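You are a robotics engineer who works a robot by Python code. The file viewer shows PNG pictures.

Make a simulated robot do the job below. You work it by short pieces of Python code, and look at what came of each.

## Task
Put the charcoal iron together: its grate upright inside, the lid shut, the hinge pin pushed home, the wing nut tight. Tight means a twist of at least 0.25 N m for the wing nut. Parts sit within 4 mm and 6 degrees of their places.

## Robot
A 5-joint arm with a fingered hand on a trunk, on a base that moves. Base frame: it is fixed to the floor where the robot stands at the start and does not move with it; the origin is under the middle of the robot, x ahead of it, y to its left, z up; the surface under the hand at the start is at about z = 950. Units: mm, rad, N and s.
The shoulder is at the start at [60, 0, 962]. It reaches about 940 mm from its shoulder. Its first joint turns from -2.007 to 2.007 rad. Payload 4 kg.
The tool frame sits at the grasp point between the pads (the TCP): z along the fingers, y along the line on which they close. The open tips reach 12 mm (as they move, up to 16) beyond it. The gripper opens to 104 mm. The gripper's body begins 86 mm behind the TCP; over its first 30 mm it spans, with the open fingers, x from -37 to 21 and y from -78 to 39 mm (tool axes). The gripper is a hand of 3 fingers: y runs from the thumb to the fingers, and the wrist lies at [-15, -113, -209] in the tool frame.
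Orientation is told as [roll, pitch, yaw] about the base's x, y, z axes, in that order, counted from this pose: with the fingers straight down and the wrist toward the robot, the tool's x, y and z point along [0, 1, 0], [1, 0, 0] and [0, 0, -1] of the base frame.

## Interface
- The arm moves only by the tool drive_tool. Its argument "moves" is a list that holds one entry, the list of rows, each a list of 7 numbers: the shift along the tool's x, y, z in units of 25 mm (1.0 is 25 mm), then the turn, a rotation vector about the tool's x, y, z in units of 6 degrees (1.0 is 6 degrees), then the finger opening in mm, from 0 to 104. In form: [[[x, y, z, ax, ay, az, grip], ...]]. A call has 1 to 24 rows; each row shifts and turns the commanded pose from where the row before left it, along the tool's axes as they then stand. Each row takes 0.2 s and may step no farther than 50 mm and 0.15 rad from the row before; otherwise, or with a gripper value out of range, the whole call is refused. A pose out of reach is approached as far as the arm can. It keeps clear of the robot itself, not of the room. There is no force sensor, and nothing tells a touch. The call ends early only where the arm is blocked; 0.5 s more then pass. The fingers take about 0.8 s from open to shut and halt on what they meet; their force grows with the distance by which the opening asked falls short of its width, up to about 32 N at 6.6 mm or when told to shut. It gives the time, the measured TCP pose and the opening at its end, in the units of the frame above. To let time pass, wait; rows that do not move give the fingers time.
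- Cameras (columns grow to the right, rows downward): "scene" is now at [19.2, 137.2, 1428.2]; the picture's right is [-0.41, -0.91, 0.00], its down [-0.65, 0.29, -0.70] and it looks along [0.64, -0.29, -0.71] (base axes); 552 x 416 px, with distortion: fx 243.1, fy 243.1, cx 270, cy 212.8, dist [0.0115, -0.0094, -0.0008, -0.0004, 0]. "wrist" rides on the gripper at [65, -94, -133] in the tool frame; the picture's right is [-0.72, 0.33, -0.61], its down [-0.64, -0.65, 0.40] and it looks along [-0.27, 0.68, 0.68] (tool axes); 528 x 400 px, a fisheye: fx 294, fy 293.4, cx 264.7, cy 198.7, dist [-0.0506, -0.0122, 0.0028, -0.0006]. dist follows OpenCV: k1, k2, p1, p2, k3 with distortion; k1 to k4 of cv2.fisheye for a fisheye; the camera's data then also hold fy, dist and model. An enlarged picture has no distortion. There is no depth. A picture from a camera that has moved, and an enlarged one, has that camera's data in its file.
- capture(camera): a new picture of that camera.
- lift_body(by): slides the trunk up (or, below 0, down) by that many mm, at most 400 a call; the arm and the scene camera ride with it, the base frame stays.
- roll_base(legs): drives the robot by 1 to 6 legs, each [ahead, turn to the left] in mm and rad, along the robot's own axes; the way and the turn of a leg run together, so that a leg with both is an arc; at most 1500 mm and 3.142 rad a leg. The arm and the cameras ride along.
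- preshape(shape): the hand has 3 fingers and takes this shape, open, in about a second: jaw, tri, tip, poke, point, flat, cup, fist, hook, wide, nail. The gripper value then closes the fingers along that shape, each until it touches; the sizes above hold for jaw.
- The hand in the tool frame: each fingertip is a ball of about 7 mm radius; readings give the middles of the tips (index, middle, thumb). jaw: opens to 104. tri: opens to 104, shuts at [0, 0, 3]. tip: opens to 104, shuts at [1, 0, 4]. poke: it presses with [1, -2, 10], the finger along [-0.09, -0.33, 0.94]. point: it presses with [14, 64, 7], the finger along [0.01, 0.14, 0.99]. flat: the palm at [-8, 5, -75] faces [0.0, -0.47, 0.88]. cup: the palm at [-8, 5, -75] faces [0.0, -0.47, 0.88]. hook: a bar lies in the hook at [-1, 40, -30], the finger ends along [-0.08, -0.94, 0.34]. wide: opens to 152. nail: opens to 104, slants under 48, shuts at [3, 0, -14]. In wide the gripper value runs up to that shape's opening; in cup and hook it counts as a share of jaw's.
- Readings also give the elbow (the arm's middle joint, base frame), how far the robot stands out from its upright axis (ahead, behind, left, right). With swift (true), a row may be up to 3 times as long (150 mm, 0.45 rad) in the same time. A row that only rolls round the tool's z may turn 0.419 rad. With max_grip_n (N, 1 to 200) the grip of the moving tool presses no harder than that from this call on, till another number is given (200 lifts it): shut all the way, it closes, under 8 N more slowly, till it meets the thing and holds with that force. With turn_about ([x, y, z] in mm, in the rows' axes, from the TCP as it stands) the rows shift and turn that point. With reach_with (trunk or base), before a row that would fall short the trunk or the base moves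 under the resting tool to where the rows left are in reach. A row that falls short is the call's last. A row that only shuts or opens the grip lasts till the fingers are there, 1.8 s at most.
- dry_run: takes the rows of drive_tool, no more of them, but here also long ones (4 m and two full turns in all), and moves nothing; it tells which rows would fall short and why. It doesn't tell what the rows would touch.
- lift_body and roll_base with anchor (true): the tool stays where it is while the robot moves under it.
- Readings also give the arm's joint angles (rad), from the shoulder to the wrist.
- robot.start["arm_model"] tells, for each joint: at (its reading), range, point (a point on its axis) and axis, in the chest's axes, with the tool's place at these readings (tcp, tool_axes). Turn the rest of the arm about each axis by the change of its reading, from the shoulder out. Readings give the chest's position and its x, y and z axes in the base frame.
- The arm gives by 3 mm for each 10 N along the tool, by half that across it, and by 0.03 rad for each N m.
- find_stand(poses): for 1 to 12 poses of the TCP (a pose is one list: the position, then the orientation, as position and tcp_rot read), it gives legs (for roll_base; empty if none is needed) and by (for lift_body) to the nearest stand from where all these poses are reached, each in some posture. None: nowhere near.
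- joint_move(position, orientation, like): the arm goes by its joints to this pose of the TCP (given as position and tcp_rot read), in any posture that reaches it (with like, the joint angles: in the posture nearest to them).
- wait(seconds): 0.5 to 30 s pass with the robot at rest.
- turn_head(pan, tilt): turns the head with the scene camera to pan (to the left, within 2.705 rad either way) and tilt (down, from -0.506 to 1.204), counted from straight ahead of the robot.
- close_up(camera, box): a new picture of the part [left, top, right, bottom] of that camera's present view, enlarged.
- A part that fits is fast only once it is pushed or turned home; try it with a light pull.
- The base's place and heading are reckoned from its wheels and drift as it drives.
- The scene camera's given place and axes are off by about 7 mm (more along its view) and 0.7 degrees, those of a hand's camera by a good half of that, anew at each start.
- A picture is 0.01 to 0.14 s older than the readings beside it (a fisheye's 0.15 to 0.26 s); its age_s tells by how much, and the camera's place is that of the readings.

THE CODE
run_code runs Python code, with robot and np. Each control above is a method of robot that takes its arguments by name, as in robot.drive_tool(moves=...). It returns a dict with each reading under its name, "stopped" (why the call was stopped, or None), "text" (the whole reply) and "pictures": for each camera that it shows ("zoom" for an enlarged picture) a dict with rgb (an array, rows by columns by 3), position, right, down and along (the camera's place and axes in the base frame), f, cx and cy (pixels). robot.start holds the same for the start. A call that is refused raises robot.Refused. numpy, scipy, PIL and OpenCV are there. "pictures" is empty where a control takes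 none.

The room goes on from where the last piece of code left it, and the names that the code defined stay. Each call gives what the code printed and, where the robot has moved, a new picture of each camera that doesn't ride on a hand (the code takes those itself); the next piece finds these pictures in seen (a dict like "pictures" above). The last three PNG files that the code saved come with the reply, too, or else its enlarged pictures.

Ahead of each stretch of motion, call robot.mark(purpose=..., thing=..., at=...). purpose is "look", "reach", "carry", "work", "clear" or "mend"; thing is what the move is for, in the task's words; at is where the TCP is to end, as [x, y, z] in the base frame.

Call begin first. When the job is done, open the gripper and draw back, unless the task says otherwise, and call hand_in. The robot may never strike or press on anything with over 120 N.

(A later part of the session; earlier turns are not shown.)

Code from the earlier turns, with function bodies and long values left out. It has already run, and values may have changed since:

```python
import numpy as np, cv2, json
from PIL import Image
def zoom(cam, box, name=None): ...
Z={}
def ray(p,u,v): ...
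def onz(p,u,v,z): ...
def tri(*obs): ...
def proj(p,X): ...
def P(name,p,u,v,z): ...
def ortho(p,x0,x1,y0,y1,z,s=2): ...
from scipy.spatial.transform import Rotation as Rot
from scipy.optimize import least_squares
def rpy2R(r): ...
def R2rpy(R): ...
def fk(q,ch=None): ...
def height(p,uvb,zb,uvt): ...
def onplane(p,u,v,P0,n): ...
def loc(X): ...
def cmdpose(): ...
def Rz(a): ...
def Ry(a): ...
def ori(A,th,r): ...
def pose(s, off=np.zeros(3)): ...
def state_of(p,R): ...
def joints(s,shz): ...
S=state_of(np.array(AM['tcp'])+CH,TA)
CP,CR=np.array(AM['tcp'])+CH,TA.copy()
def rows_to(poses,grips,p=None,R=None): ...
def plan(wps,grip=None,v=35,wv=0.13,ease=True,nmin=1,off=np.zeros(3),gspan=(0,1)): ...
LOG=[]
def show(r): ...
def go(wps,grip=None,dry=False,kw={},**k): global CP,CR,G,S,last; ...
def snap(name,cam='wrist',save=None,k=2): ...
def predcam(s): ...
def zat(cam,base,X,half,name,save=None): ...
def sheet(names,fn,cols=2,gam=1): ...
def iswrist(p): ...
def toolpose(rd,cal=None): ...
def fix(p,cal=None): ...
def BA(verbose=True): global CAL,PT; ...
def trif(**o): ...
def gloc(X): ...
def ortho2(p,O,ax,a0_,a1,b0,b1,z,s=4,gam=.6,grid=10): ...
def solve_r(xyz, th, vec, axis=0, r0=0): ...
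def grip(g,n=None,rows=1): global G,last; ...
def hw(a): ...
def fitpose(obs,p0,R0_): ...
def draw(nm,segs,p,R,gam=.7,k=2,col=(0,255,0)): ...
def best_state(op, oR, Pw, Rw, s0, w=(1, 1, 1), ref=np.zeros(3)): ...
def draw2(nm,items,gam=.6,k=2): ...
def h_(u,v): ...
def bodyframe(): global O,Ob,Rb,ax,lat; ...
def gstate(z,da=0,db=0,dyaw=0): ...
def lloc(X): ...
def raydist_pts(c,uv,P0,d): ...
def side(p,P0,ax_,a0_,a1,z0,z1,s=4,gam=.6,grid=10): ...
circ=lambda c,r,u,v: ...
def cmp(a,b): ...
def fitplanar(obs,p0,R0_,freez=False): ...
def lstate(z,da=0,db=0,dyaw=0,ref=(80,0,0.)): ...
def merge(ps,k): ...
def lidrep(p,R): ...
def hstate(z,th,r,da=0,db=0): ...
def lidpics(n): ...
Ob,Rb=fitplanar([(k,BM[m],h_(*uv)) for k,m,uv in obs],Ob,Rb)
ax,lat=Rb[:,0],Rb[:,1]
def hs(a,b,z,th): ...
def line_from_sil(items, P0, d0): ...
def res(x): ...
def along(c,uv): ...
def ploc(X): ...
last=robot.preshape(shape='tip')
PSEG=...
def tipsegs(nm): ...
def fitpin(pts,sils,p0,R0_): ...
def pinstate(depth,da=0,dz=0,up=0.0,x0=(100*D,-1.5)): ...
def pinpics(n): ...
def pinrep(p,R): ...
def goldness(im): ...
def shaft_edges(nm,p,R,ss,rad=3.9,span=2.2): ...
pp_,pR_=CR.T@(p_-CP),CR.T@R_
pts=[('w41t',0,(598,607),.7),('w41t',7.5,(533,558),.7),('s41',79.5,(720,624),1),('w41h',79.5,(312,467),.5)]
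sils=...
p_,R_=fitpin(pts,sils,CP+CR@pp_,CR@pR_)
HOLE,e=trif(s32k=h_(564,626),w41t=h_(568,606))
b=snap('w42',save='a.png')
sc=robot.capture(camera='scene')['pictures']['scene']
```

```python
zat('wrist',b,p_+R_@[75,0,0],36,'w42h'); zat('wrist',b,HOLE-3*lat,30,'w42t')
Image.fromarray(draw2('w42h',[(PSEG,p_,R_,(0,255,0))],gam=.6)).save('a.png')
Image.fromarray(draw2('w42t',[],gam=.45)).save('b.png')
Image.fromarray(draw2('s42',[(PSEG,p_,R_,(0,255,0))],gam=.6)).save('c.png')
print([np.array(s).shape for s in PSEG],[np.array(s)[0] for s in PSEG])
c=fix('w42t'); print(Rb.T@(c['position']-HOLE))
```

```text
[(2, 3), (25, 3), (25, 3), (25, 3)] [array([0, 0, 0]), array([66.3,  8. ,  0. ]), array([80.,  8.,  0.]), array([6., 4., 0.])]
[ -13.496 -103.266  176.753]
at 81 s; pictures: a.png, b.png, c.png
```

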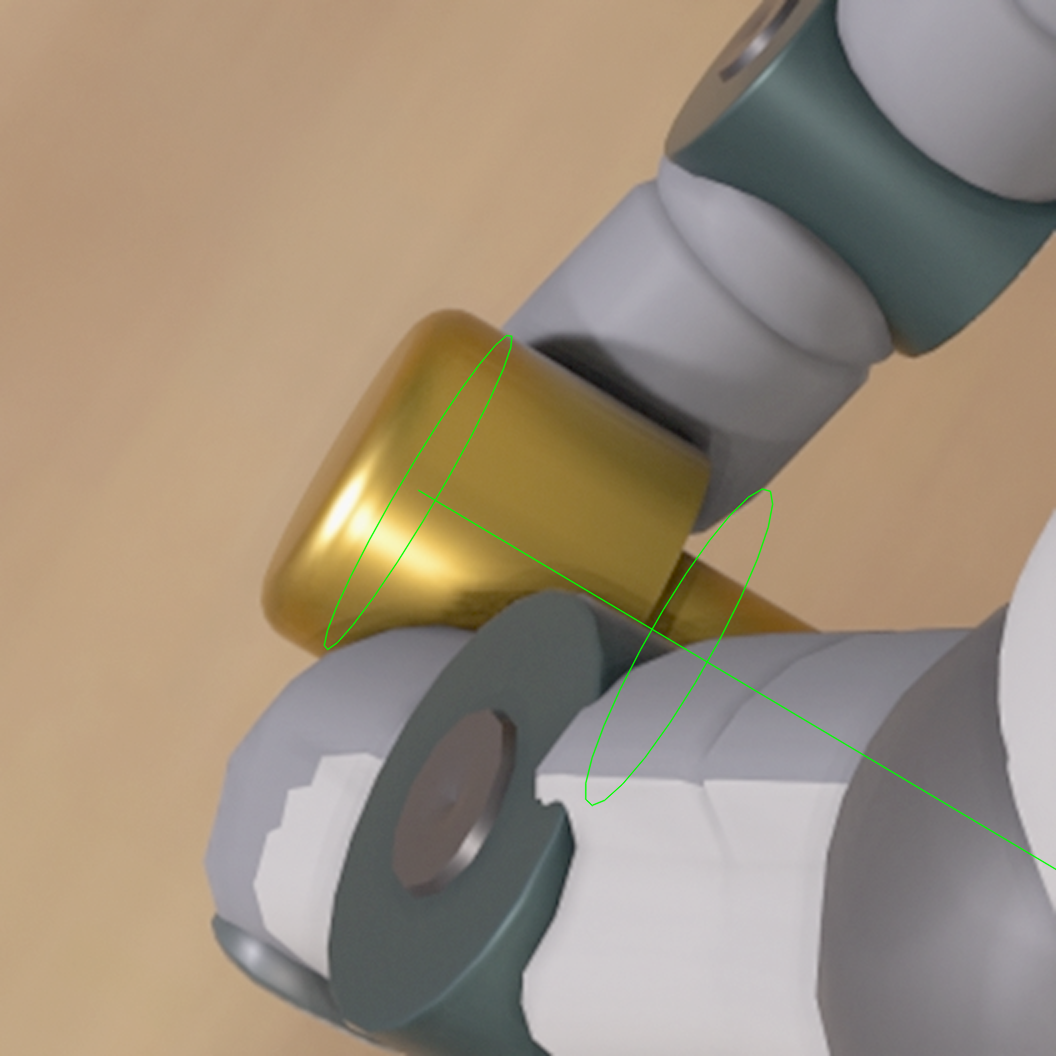

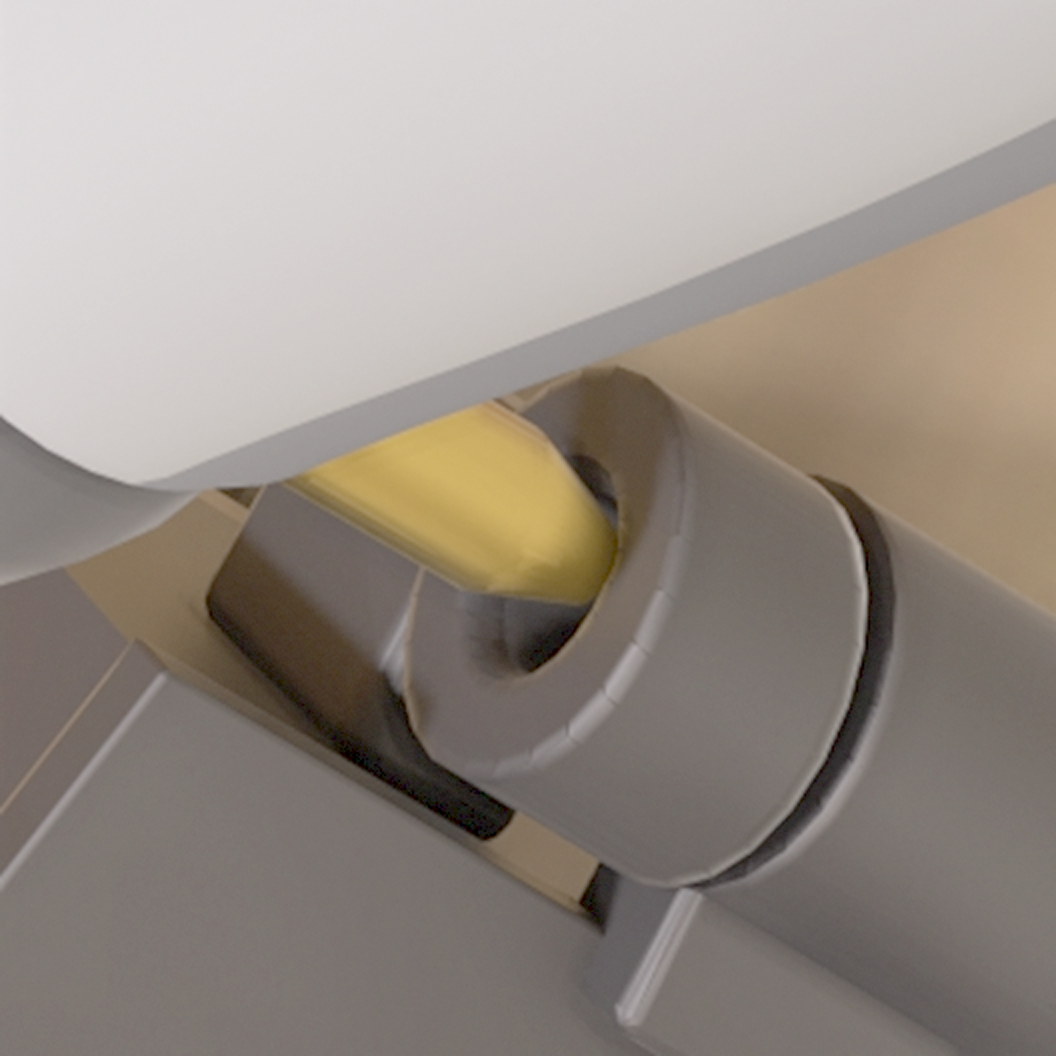

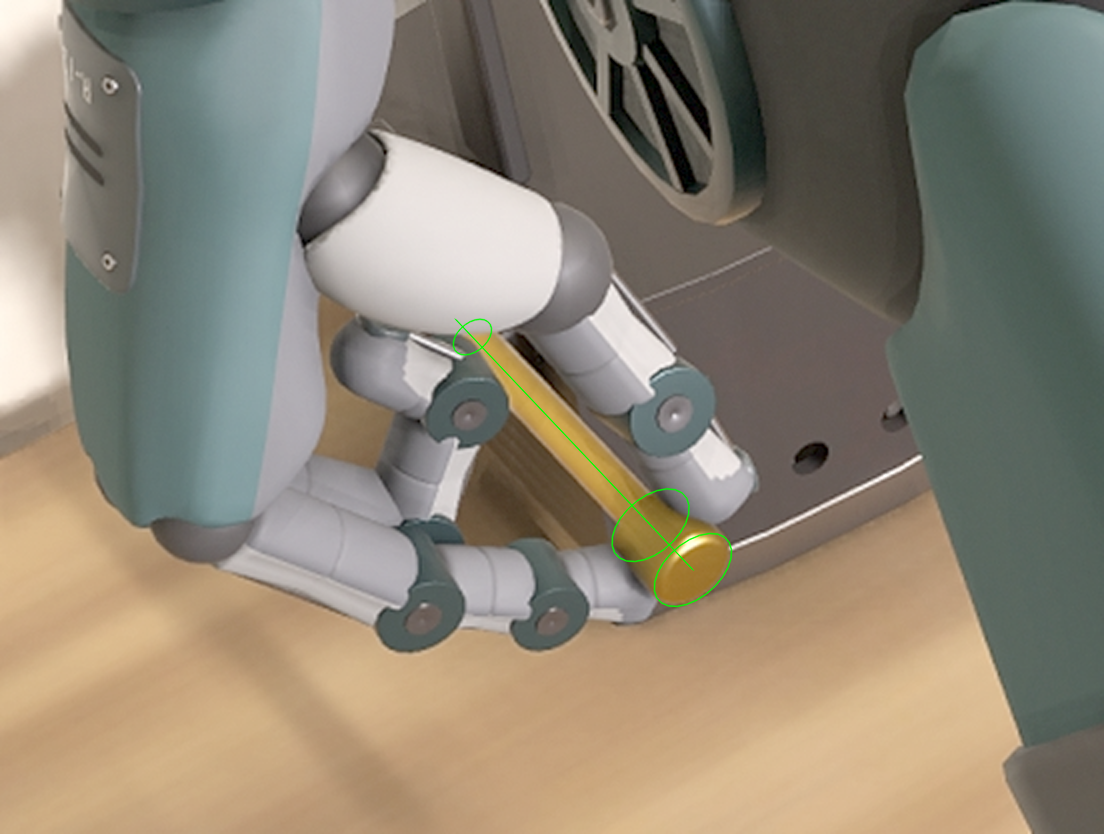

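```python
print([k for k in Z.keys()][-30:])
for k in ['w41','w42']:
    if k in Z: print(k,Z[k]['position'],Z[k].get('age_s'),Z[k]['rd']['time'])
Image.fromarray(draw2('w41h',[(PSEG,p_,R_,(0,255,0))],gam=.6)).save('a.png')
Image.fromarray(draw2('w41t',[(PSEG,p_,R_,(0,255,0))],gam=.45)).save('b.png')
Image.fromarray(draw2('w42t',[(PSEG,p_,R_,(0,255,0))],gam=.45)).save('c.png')
```

```text
['s36', 'w37', 'w37p', 's37', 'w38', 'w38p', 's38', 'w38h', 'w38t', 'w39', 'w39h', 'w39t', 's39', 's39z', 'w40', 'w40h', 'w40t', 's40', 's40z', 'w41', 'w41h', 'w41t', 's41', 's41z', 'w41z', 'w42', 'w42m', 's42', 'w42h', 'w42t']
w41 [ 544.7   73.3 1107. ] 0.18 81.4
w42 [ 544.7   73.3 1107. ] 0.18 81.4
at 81 s; pictures: a.png, b.png, c.png
```

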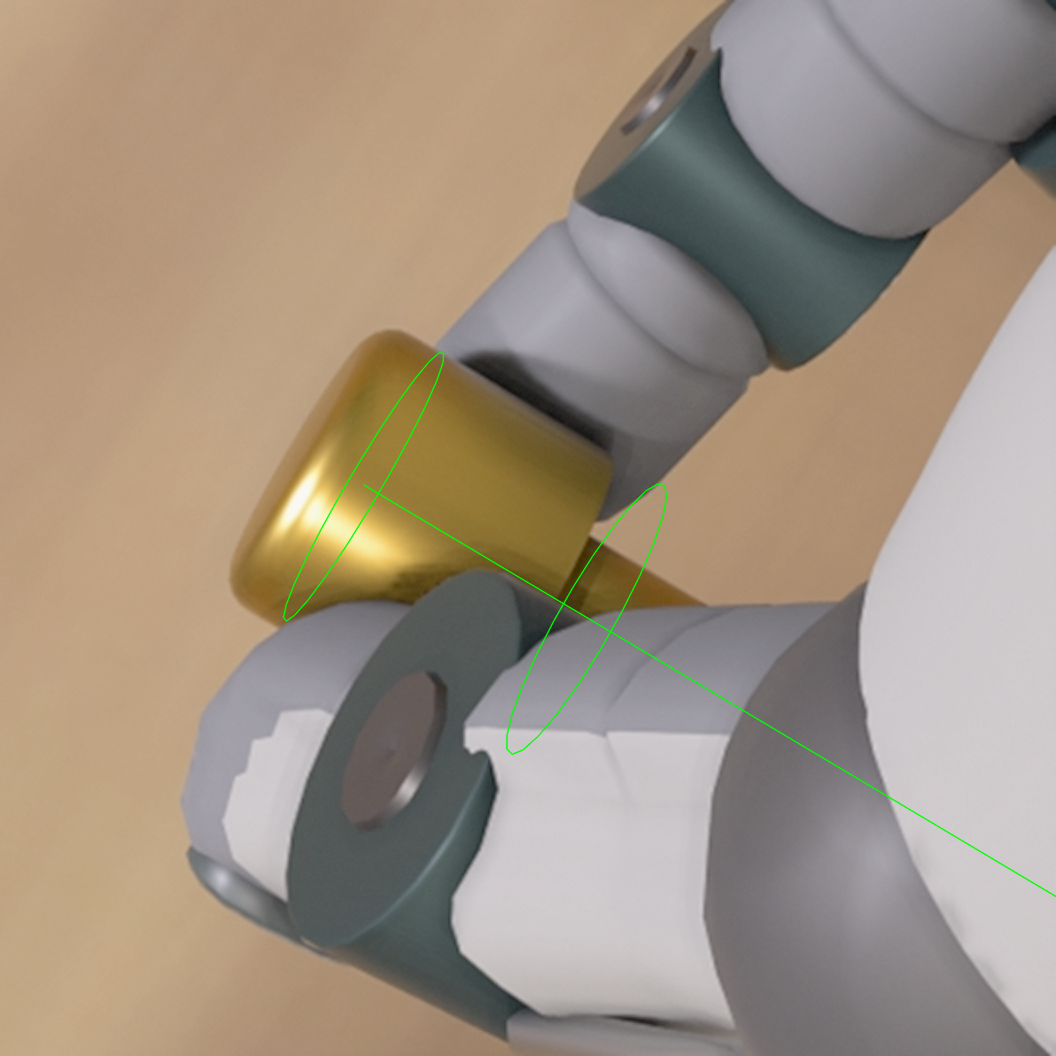

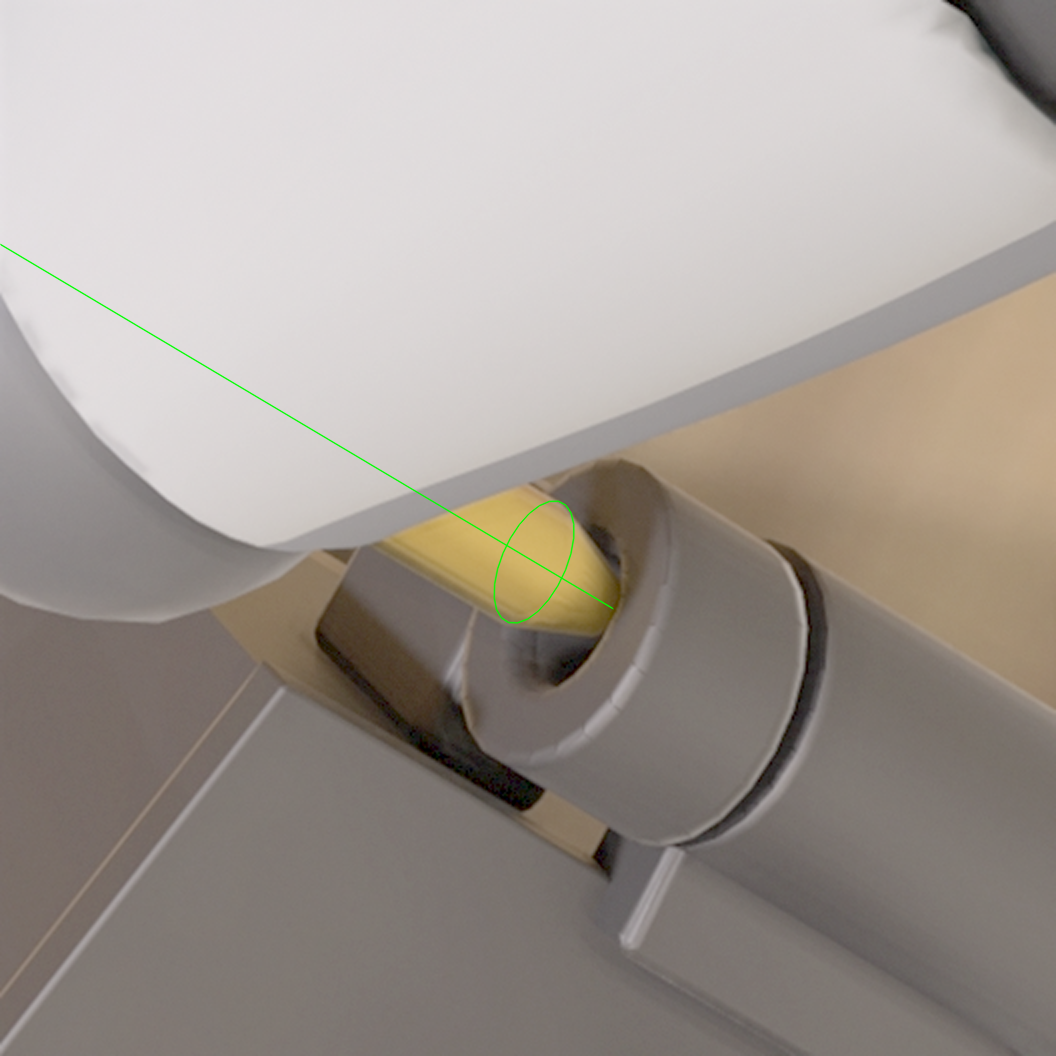

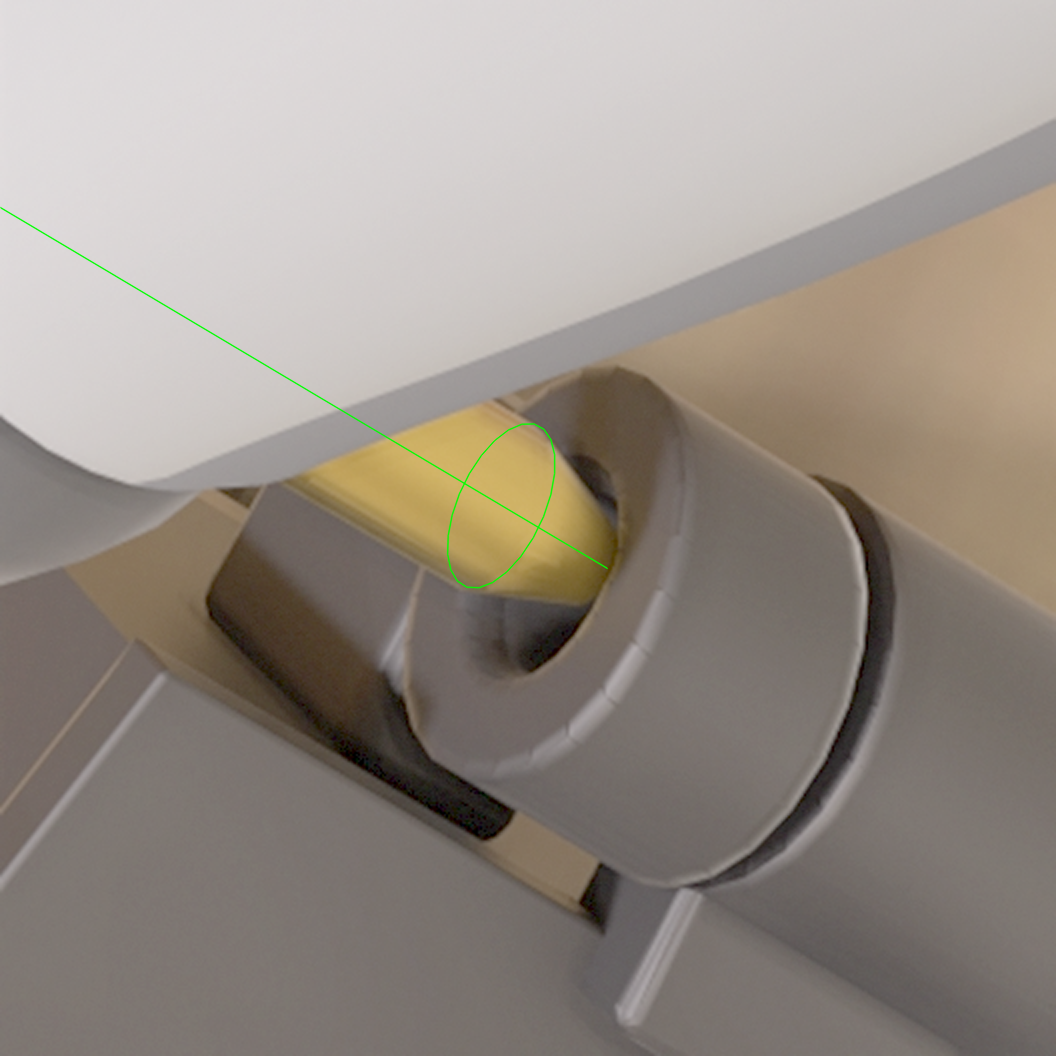

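```python
ct,ch=fix('w42t'),fix('w42h')
pt,Rt=toolpose(last); mid=pt+Rt@np.array([2.1,-.35,3.5]); print('mid',mid)
H2=onz(ct,h_(548,570),934.5); print('hole',H2,Rb.T@(H2-Ob))
for dz in (-1.5,0,2.5,5):
    c6=onz(ct,h_(508,510),934.5+dz)
    for zh in (mid[2]-2,mid[2],mid[2]+2):
        hf=onz(ch,h_(617,618),zh)
        print(dz,round(zh,1),'cone start',(Rb.T@(c6-H2)).round(1),'head front',(Rb.T@(hf-H2)).round(1),'len',np.linalg.norm(c6-hf).round(1))
print('mid rel',Rb.T@(mid-H2))
print([k for k in Z.keys()])
```

```text
mid [580.295  70.618 934.252]
Traceback (most recent call last):
  File "code90", line 3, in <module>
    H2=onz(ct,h_(548,570),934.5); print('hole',H2,Rb.T@(H2-Ob))
TypeError: onz() missing 1 required positional argument: 'z'
at 81 s; pictures: none, as the robot has not moved
```

```python
H2=onz(ct,*h_(548,570),934.5); print('hole',H2,Rb.T@(H2-Ob))
for dz in (-1.5,0,2.5,5):
    c6=onz(ct,*h_(508,510),934.5+dz)
    for zh in (mid[2]-2,mid[2],mid[2]+2):
        hf=onz(ch,*h_(617,618),zh)
        print(dz,round(zh,1),'cone start',(Rb.T@(c6-H2)).round(1),'head front',(Rb.T@(hf-H2)).round(1),'len',np.linalg.norm(c6-hf).round(1))
print('mid rel',Rb.T@(mid-H2))
print([k for k in Z.keys()])
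```

```text
hole [644.323  90.202 934.5  ] [-11.24  -31.783 935.475]
-1.5 932.3 cone start [-1.2 -2.2 -1.5] head front [ -0.2 -65.   -2.2] len 62.8
-1.5 934.3 cone start [-1.2 -2.2 -1.5] head front [ -0.3 -65.4  -0.2] len 63.3
-1.5 936.3 cone start [-1.2 -2.2 -1.5] head front [ -0.5 -65.8   1.8] len 63.7
0 932.3 cone start [-1.3 -3.1  0. ] head front [ -0.2 -65.   -2.2] len 62.0
0 934.3 cone start [-1.3 -3.1  0. ] head front [ -0.3 -65.4  -0.2] len 62.4
0 936.3 cone start [-1.3 -3.1  0. ] head front [ -0.5 -65.8   1.8] len 62.8
2.5 932.3 cone start [-1.5 -4.5  2.5] head front [ -0.2 -65.   -2.2] len 60.8
2.5 934.3 cone start [-1.5 -4.5  2.5] head front [ -0.3 -65.4  -0.2] len 61.0
2.5 936.3 cone start [-1.5 -4.5  2.5] head front [ -0.5 -65.8   1.8] len 61.4
5 932.3 cone start [-1.7 -5.9  5. ] head front [ -0.2 -65.   -2.2] len 59.6
5 934.3 cone start [-1.7 -5.9  5. ] head front [ -0.3 -65.4  -0.2] len 59.8
5 936.3 cone start [-1.7 -5.9  5. ] head front [ -0.5 -65.8   1.8] len 60.0
mid rel [  0.409 -66.954  -0.248]
['body', 'lid', 'grate', 'pin', 'wpin', 'wnut', 'all', 'g2', 'n2', 'p2', 'h2', 'k2', 's2', 'w1', 'w1nut', 'w1pin', 'w1nose', 'w1lidn', 'w1heel', 'w1grate', 'w1lidh', 'w1corner', 's1hand', 'w2', 'w2nose', 'w2heel', 'w2lidn', 'w2grate', 'w2nut', 'w2pin', 'w2body', 's2hand', 'w3', 'w3grate', 'w3heel', 'w3lidn', 'w3tab', 's3hand', 'tmp', 'w4', 'w4tab', 's4hand', 'w5', 'w5tab', 's5hand', 'w6', 'w6g', 's6g', 'w7', 'w7g', 's7g', 'w7a', 'w7b', 'w8', 'w8a', 'w8b', 's8g', 'w9', 'w9a', 's9g', 'w10', 'w10a', 's10g', 'w11', 'w11a', 's11g', 'w11pin', 'w11n', 'body_b', 'h2b', 'gr_b', 'w12', 'w12a', 's12g', 'w12n', 'w12pin', 'w13', 'w13n', 's13g', 'w14', 'w14n', 's14g', 'w14h', 'w14k', 's14k', 'w15', 'w15h', 'w15k', 's15k', 'w15n', 's15g', 'w16', 'w16n', 'w16k', 's16g', 'w17',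 'w17n', 'w17k', 's17g', 'w18', 'w18h', 'w18n', 'w18k', 's18g', 'w19', 'w19h', 'w19n', 'w19k', 's19g', 'w20', 'w20h', 'w20n', 'w20k', 's20g', 'w21', 'w21h', 'w21n', 'w21k', 's21g', 'w22', 'w22h', 'w22n', 'w22k', 's22g', 's22k', 'w23', 'w23h', 'w23n', 'w23k', 's23k', 'w24', 'w24h', 'w24n', 'w24k', 's24k', 'w25', 'w25h', 'w25n', 'w25k', 's25k', 's25g', 'w26', 'w26h', 'w26n', 'w26k', 's26k', 'w27', 'w27h', 'w27n', 'w27k', 's27k', 'w28', 'w28h', 'w28n', 'w28k', 's28k', 'w29', 'w29h', 'w29n', 'w29k', 's29k', 'w30', 'w30h', 'w30n', 'w30k', 's30k', 'w31', 'w31h', 'w31n', 'w31k', 's31k', 'w0', 'w32', 'w32h', 'w32n', 'w32k', 's32k', 'w33', 's33', 'w34', 'w34p', 's34', 'w35', 'w35p', 's35', 'w36', 'w36p', 's36', 'w37', 'w37p', 's37', 'w38', 'w38p', 's38', 'w38h', 'w38t', 'w39', 'w39h', 'w39t', 's39', 's39z', 'w40', 'w40h', 'w40t', 's40', 's40z', 'w41', 'w41h', 'w41t', 's41', 's41z', 'w41z', 'w42', 'w42m', 's42', 'w42h', 'w42t']
at 81 s; pictures: none, as the robot has not moved
```

```python
HOLE=H2.copy()
def pinfrom(c6,hf):
    x=(hf-c6)/np.linalg.norm(hf-c6); y=np.cross([0,0,1],x); y/=np.linalg.norm(y); return c6-6*x,np.stack([x,y,np.cross(x,y)],1)
p_,R_=pinfrom(onz(ct,*h_(508,510),937.2),onz(ch,*h_(617,618),934.3)); pinrep(p_,R_)
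pp_,pR_=CR.T@(p_-CP),CR.T@R_
s1=S.copy(); s1[:3]=CP-2.5*lat
s2=pinstate(-1.2,x0=S[3:]); print(S,s1,s2,joints(s2,1063))
robot.mark(purpose='mend',thing='hinge pin',at=[float(v) for v in s2[:3]])
ps=[pose(s1)[:2],pose((s1+s2)/2)[:2],pose(s2)[:2]]
rows=rows_to(ps,[0,0,0]); print(np.round(rows,2))
last=robot.drive_tool(moves=[rows]); LOG.append(last); S=s2; CP,CR=ps[-1]; show(last)
pinpics(43)
```

```text
tip [-1.653  1.401  2.986] head [ -0.21  -71.502  -0.488] dir [-0.02   0.999  0.048] head in tool [6.574 0.31  4.321]
[583.235  75.784 937.381   1.748  -1.519] [580.84   75.068 937.381   1.748  -1.519] [580.97   74.702 937.444   1.795  -1.501] (array([-0.21,  0.75,  1.27,  1.34, -1.5 ]), 603)
[[ 0.1  -0.    0.02 -0.    0.    0.    0.  ]
 [-0.   -0.01  0.    0.01  0.24 -0.06  0.  ]
 [-0.   -0.01  0.    0.01  0.24 -0.06  0.  ]]
stopped None t 82.4 pos [579.5, 75.2, 936.6] rot [0.282, 0.642, 1.878] w 9.0 chest [0.0, -0.8, 1063.5] q [-0.208, 0.749, 0.0, 1.281, 0.0, 1.335, -1.501]
  err [-1.5  0.5 -0.8] [ 0.     0.001 -0.   ] tips [[0.3, 9.9, 3.9], [-8.1, -1.7, -59.2], [0.6, -10.0, 1.9]]
at 82 s; pictures: scene, a.png, b.png, c.png
```

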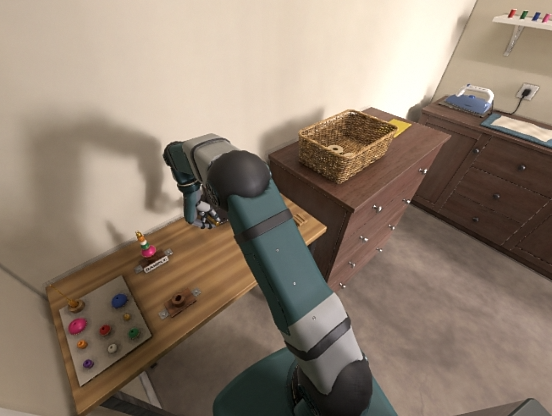

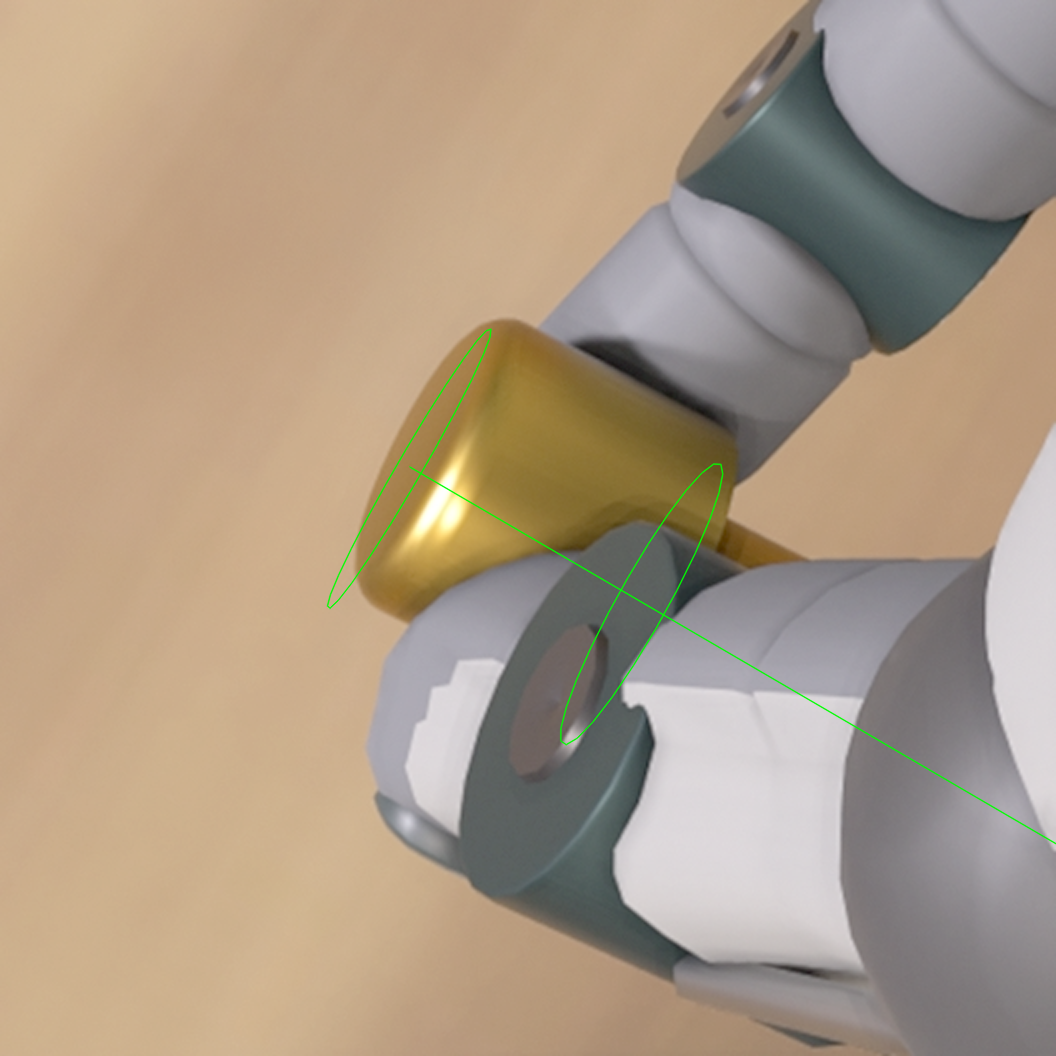

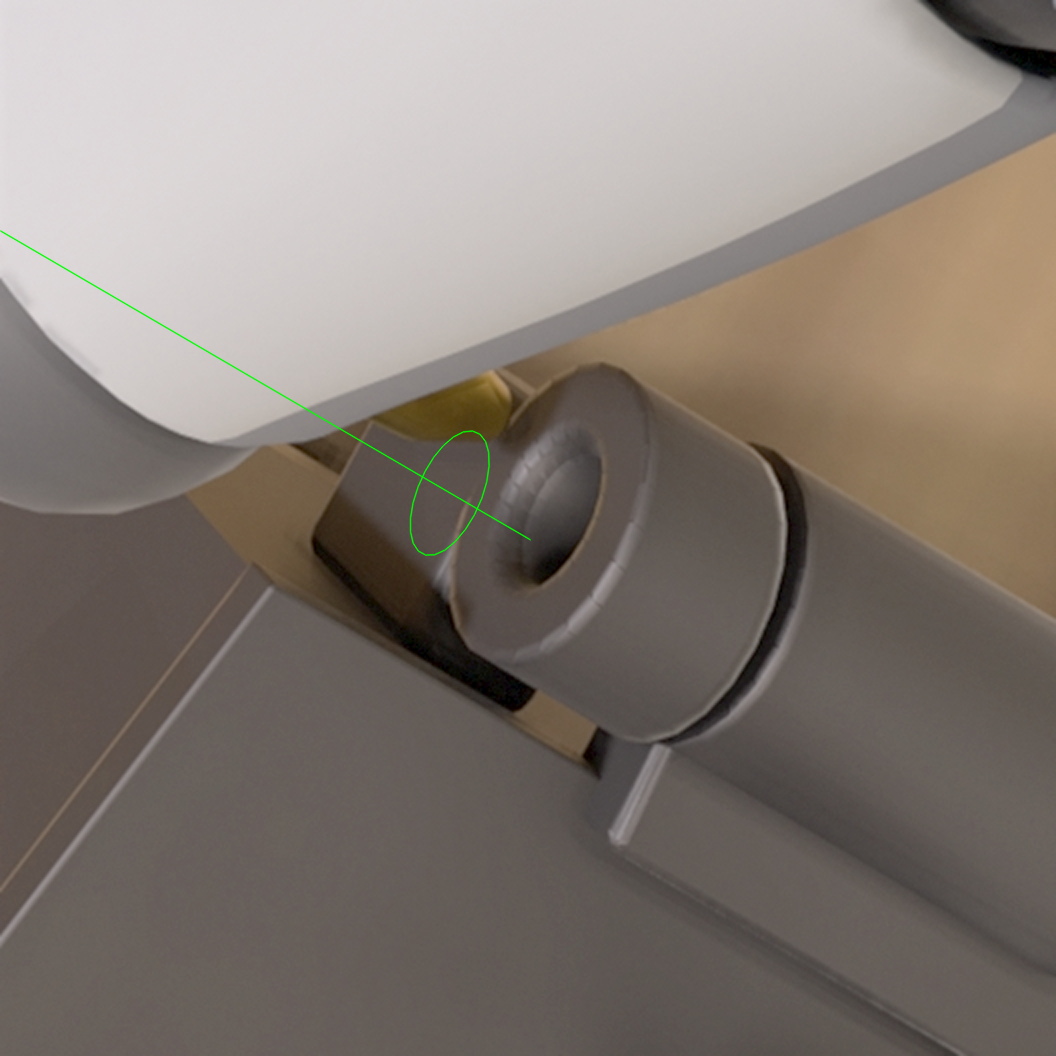

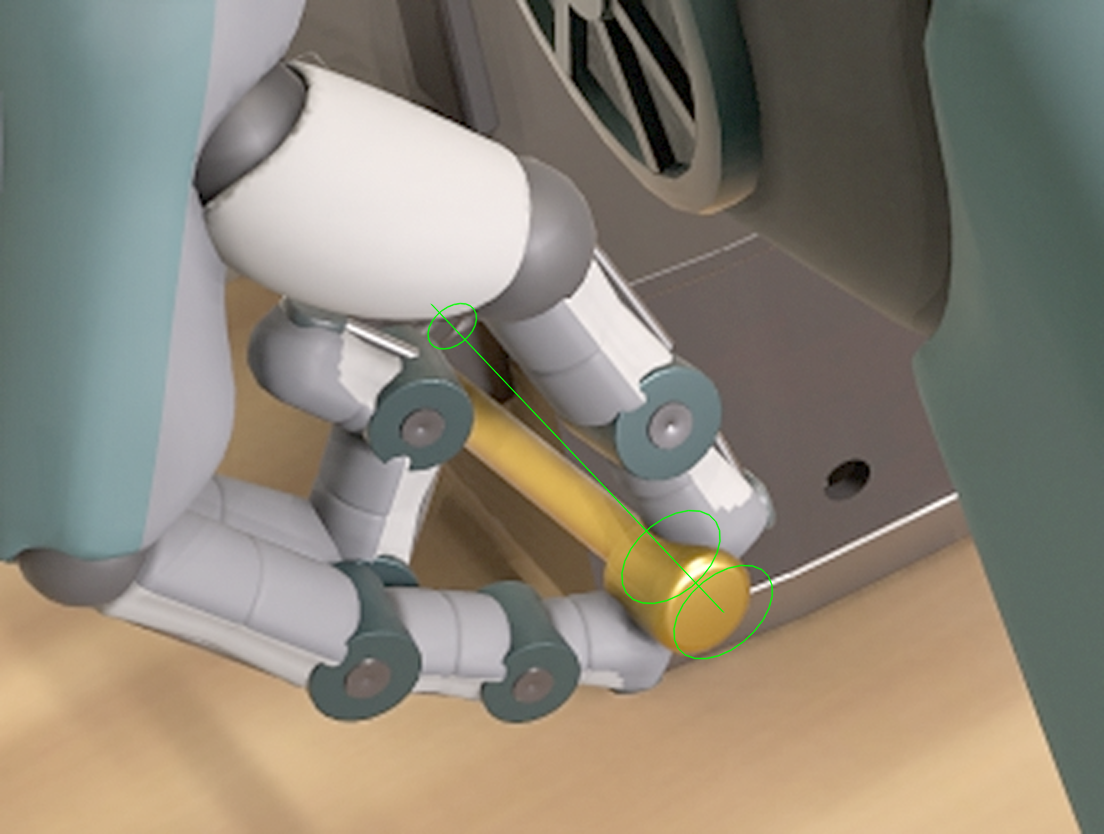

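```python
b=Z['w43']; sc=robot.capture(camera='scene')['pictures']['scene']
zat('wrist',b,HOLE-3*lat+[0,0,-4],22,'w43z'); zat('scene',sc,p_+R_@[40,0,-3],16,'s43z')
Image.fromarray(draw2('w43z',[],gam=.45)).save('a.png'); Image.fromarray(draw2('s43z',[],gam=.6)).save('b.png')
Image.fromarray(draw2('w43h',[],gam=.6)).save('c.png')
print(Z['w43z']['rgb'].shape,Z['s43z']['rgb'].shape)
```

```text
(528, 528, 3) (417, 552, 3)
at 82 s; pictures: a.png, b.png, c.png
```

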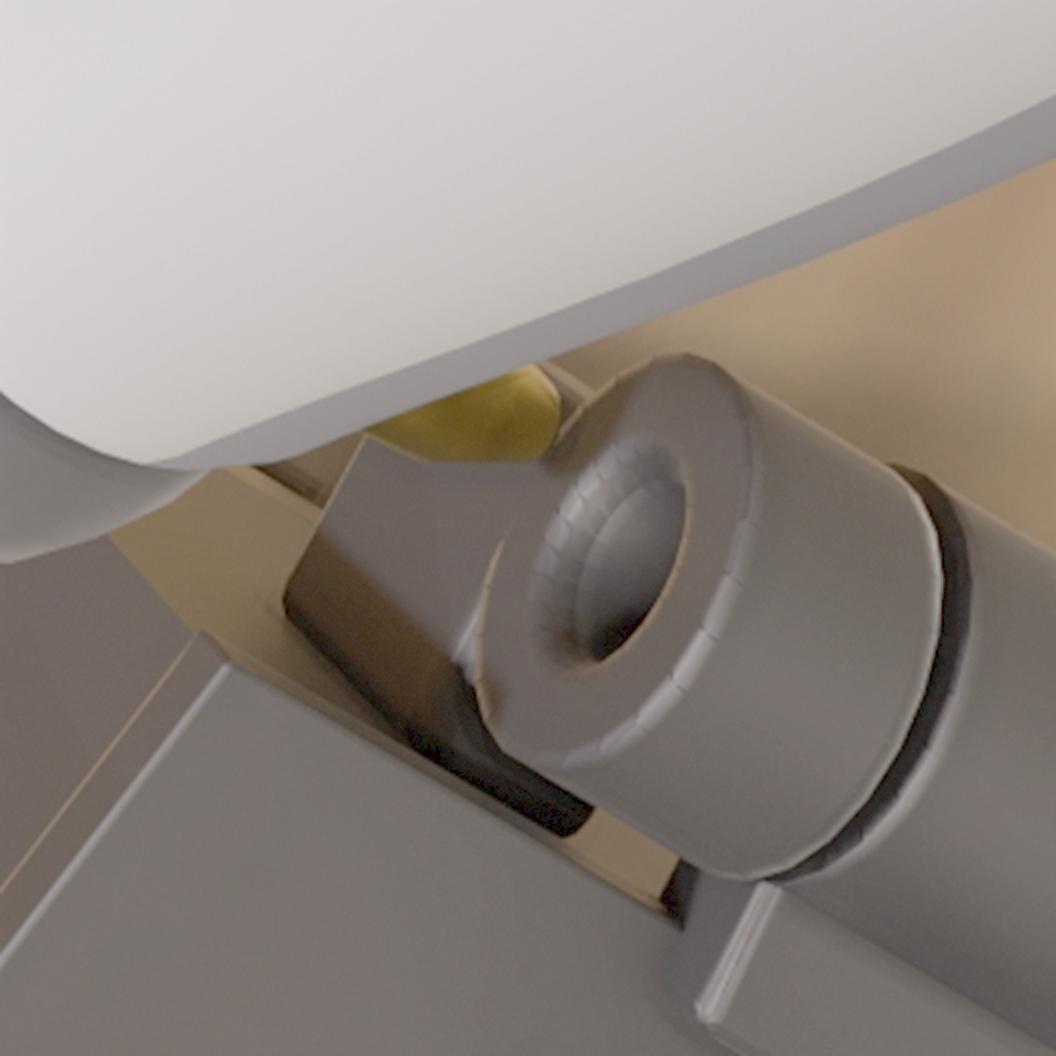

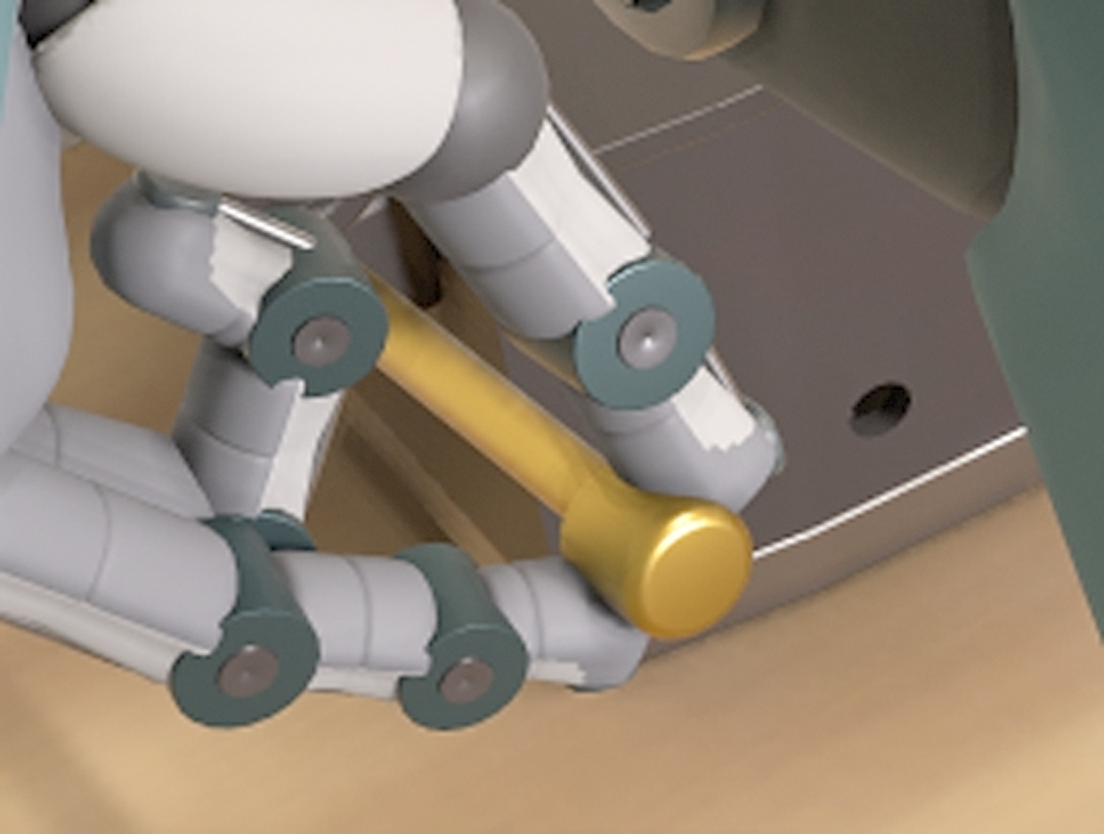

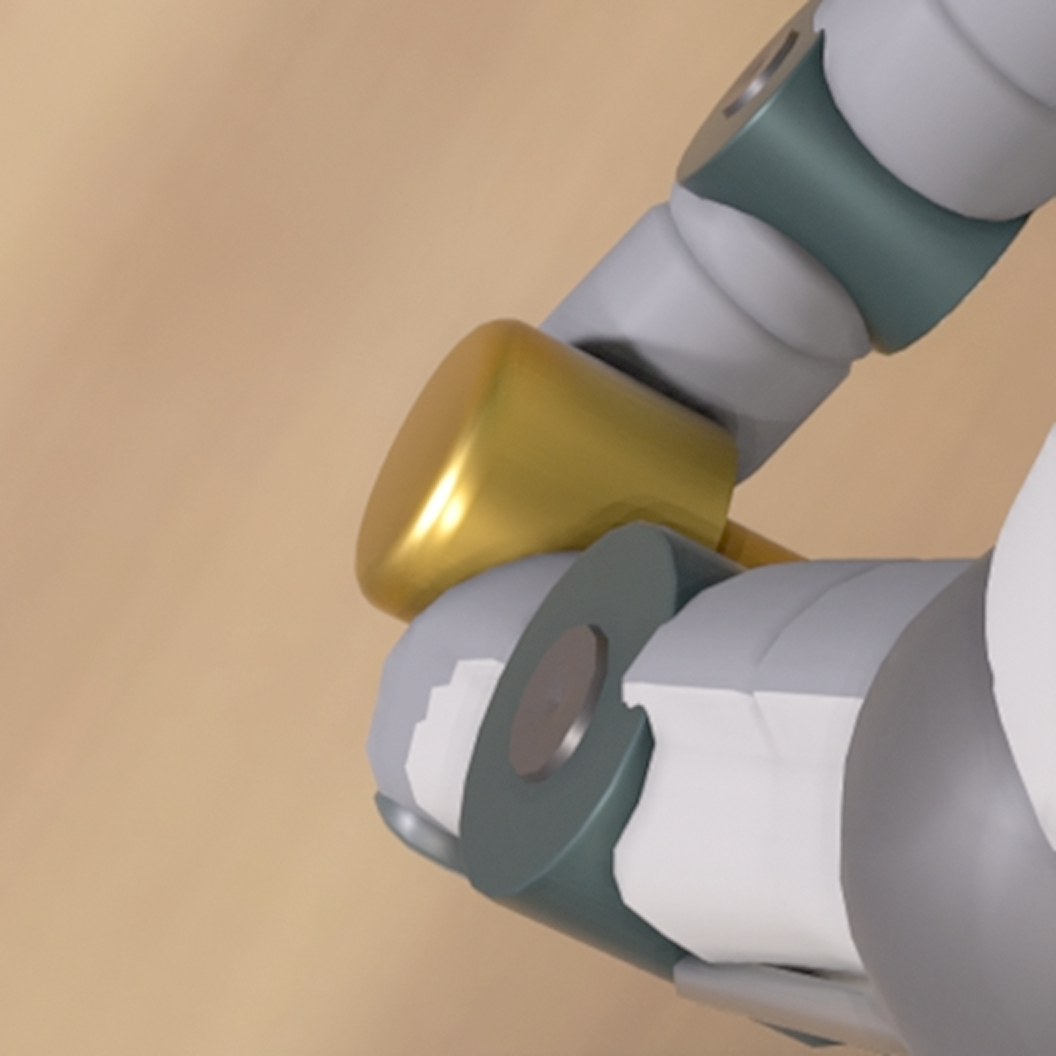

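```python
def fitpin2(pts,sils,p0,R0,zh=None,wz=.3):
    # pts: (pic,s,uv,w); sils: (pic,rad,uv); scene pictures get a free sideways shift
    C0={k:fix(k) for k in {o[0] for o in pts+sils}}
    def un(x): return p0+x[:3],R0@Rot.from_rotvec([0,x[3],x[4]]).as_matrix()
    def res(x):
        p,R=un(x); r=[]; C={}
        for k,c in C0.items():
            c=dict(c)
            if k[0]=='s': c['position']=c['position']+x[5]*c['right']+x[6]*c['down']
            C[k]=c
        for k,s,uv,w in pts:
            X=p+R[:,0]*s; r+=list(w*(proj(C[k],X)[0]-h_(*uv))*np.linalg.norm(X-C[k]['position'])/C[k]['f'])
        for k,rad,uv in sils: r.append(abs(raydist_pts(C[k],h_(*uv),p,R[:,0])[1])-rad)
        if zh is not None: r.append(wz*((p+R[:,0]*70)[2]-zh))
        r+=[.02*x[5],.02*x[6]]
        return np.array(r)
    s=least_squares(res,np.zeros(7),x_scale=[1,1,1,.01,.01,1,1],loss='soft_l1',f_scale=.5); print('res',res(s.x).round(1),'scene shift',s.x[5:].round(1)); return un(s.x)
HOLE=onz(fix('w43z'),*h_(618,560),934.5); print(HOLE,Rb.T@(HOLE-Ob))
pt,Rt=toolpose(last); ft=np.array(last['fingertips']); mid=pt+Rt@((ft[0]+ft[2])/2); print('mid',Rb.T@(mid-HOLE))
p0,R0=pinfrom(onz(fix('w43z'),*h_(467,384),927),onz(fix('w43h'),*h_(660,580),mid[2])); pinrep(p0,R0)
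p_,R_=fitpin2([('w43z',6,(467,384),1),('w43h',80,(432,462),1),('s43z',80,(697,565),1)],
  [('w43z',3.8,(372,432)),('w43h',8,(560,340)),('w43h',8,(720,423)),('w43h',3.8,(790,550)),('s43z',3.8,(400,290)),('s43z',3.8,(590,443)),('s43z',3.8,(385,368)),('s43z',3.8,(555,505))],p0,R0,zh=mid[2])
pinrep(p_,R_)
for nm,fn in (('w43h','a.png'),('w43z','b.png'),('s43z','c.png')): Image.fromarray(draw2(nm,[(PSEG,p_,R_,(0,255,0))],gam=.6)).save(fn)
```

```text
[642.968  92.065 934.5  ] [-13.412 -32.548 935.475]
mid [ -0.382 -66.851  -0.001]
tip [-3.212 -0.324 -8.241] head [  1.119 -72.636   0.771] dir [-0.059  0.991 -0.123] head in tool [-1.092 -6.167 -4.632]
res [-0.1 -0.2  0.2 -0.  -0.3  0.5  0.1  0.2  0.1  0.1 -0.  -0.2  0.1  0.1  0.3  0.   0. ] scene shift [0.8 0.1]
tip [-3.266 -0.416 -8.308] head [  0.729 -72.679   1.239] dir [-0.055  0.99  -0.131] head in tool [-1.12  -6.348 -4.05 ]
at 82 s; pictures: a.png, b.png, c.png
```

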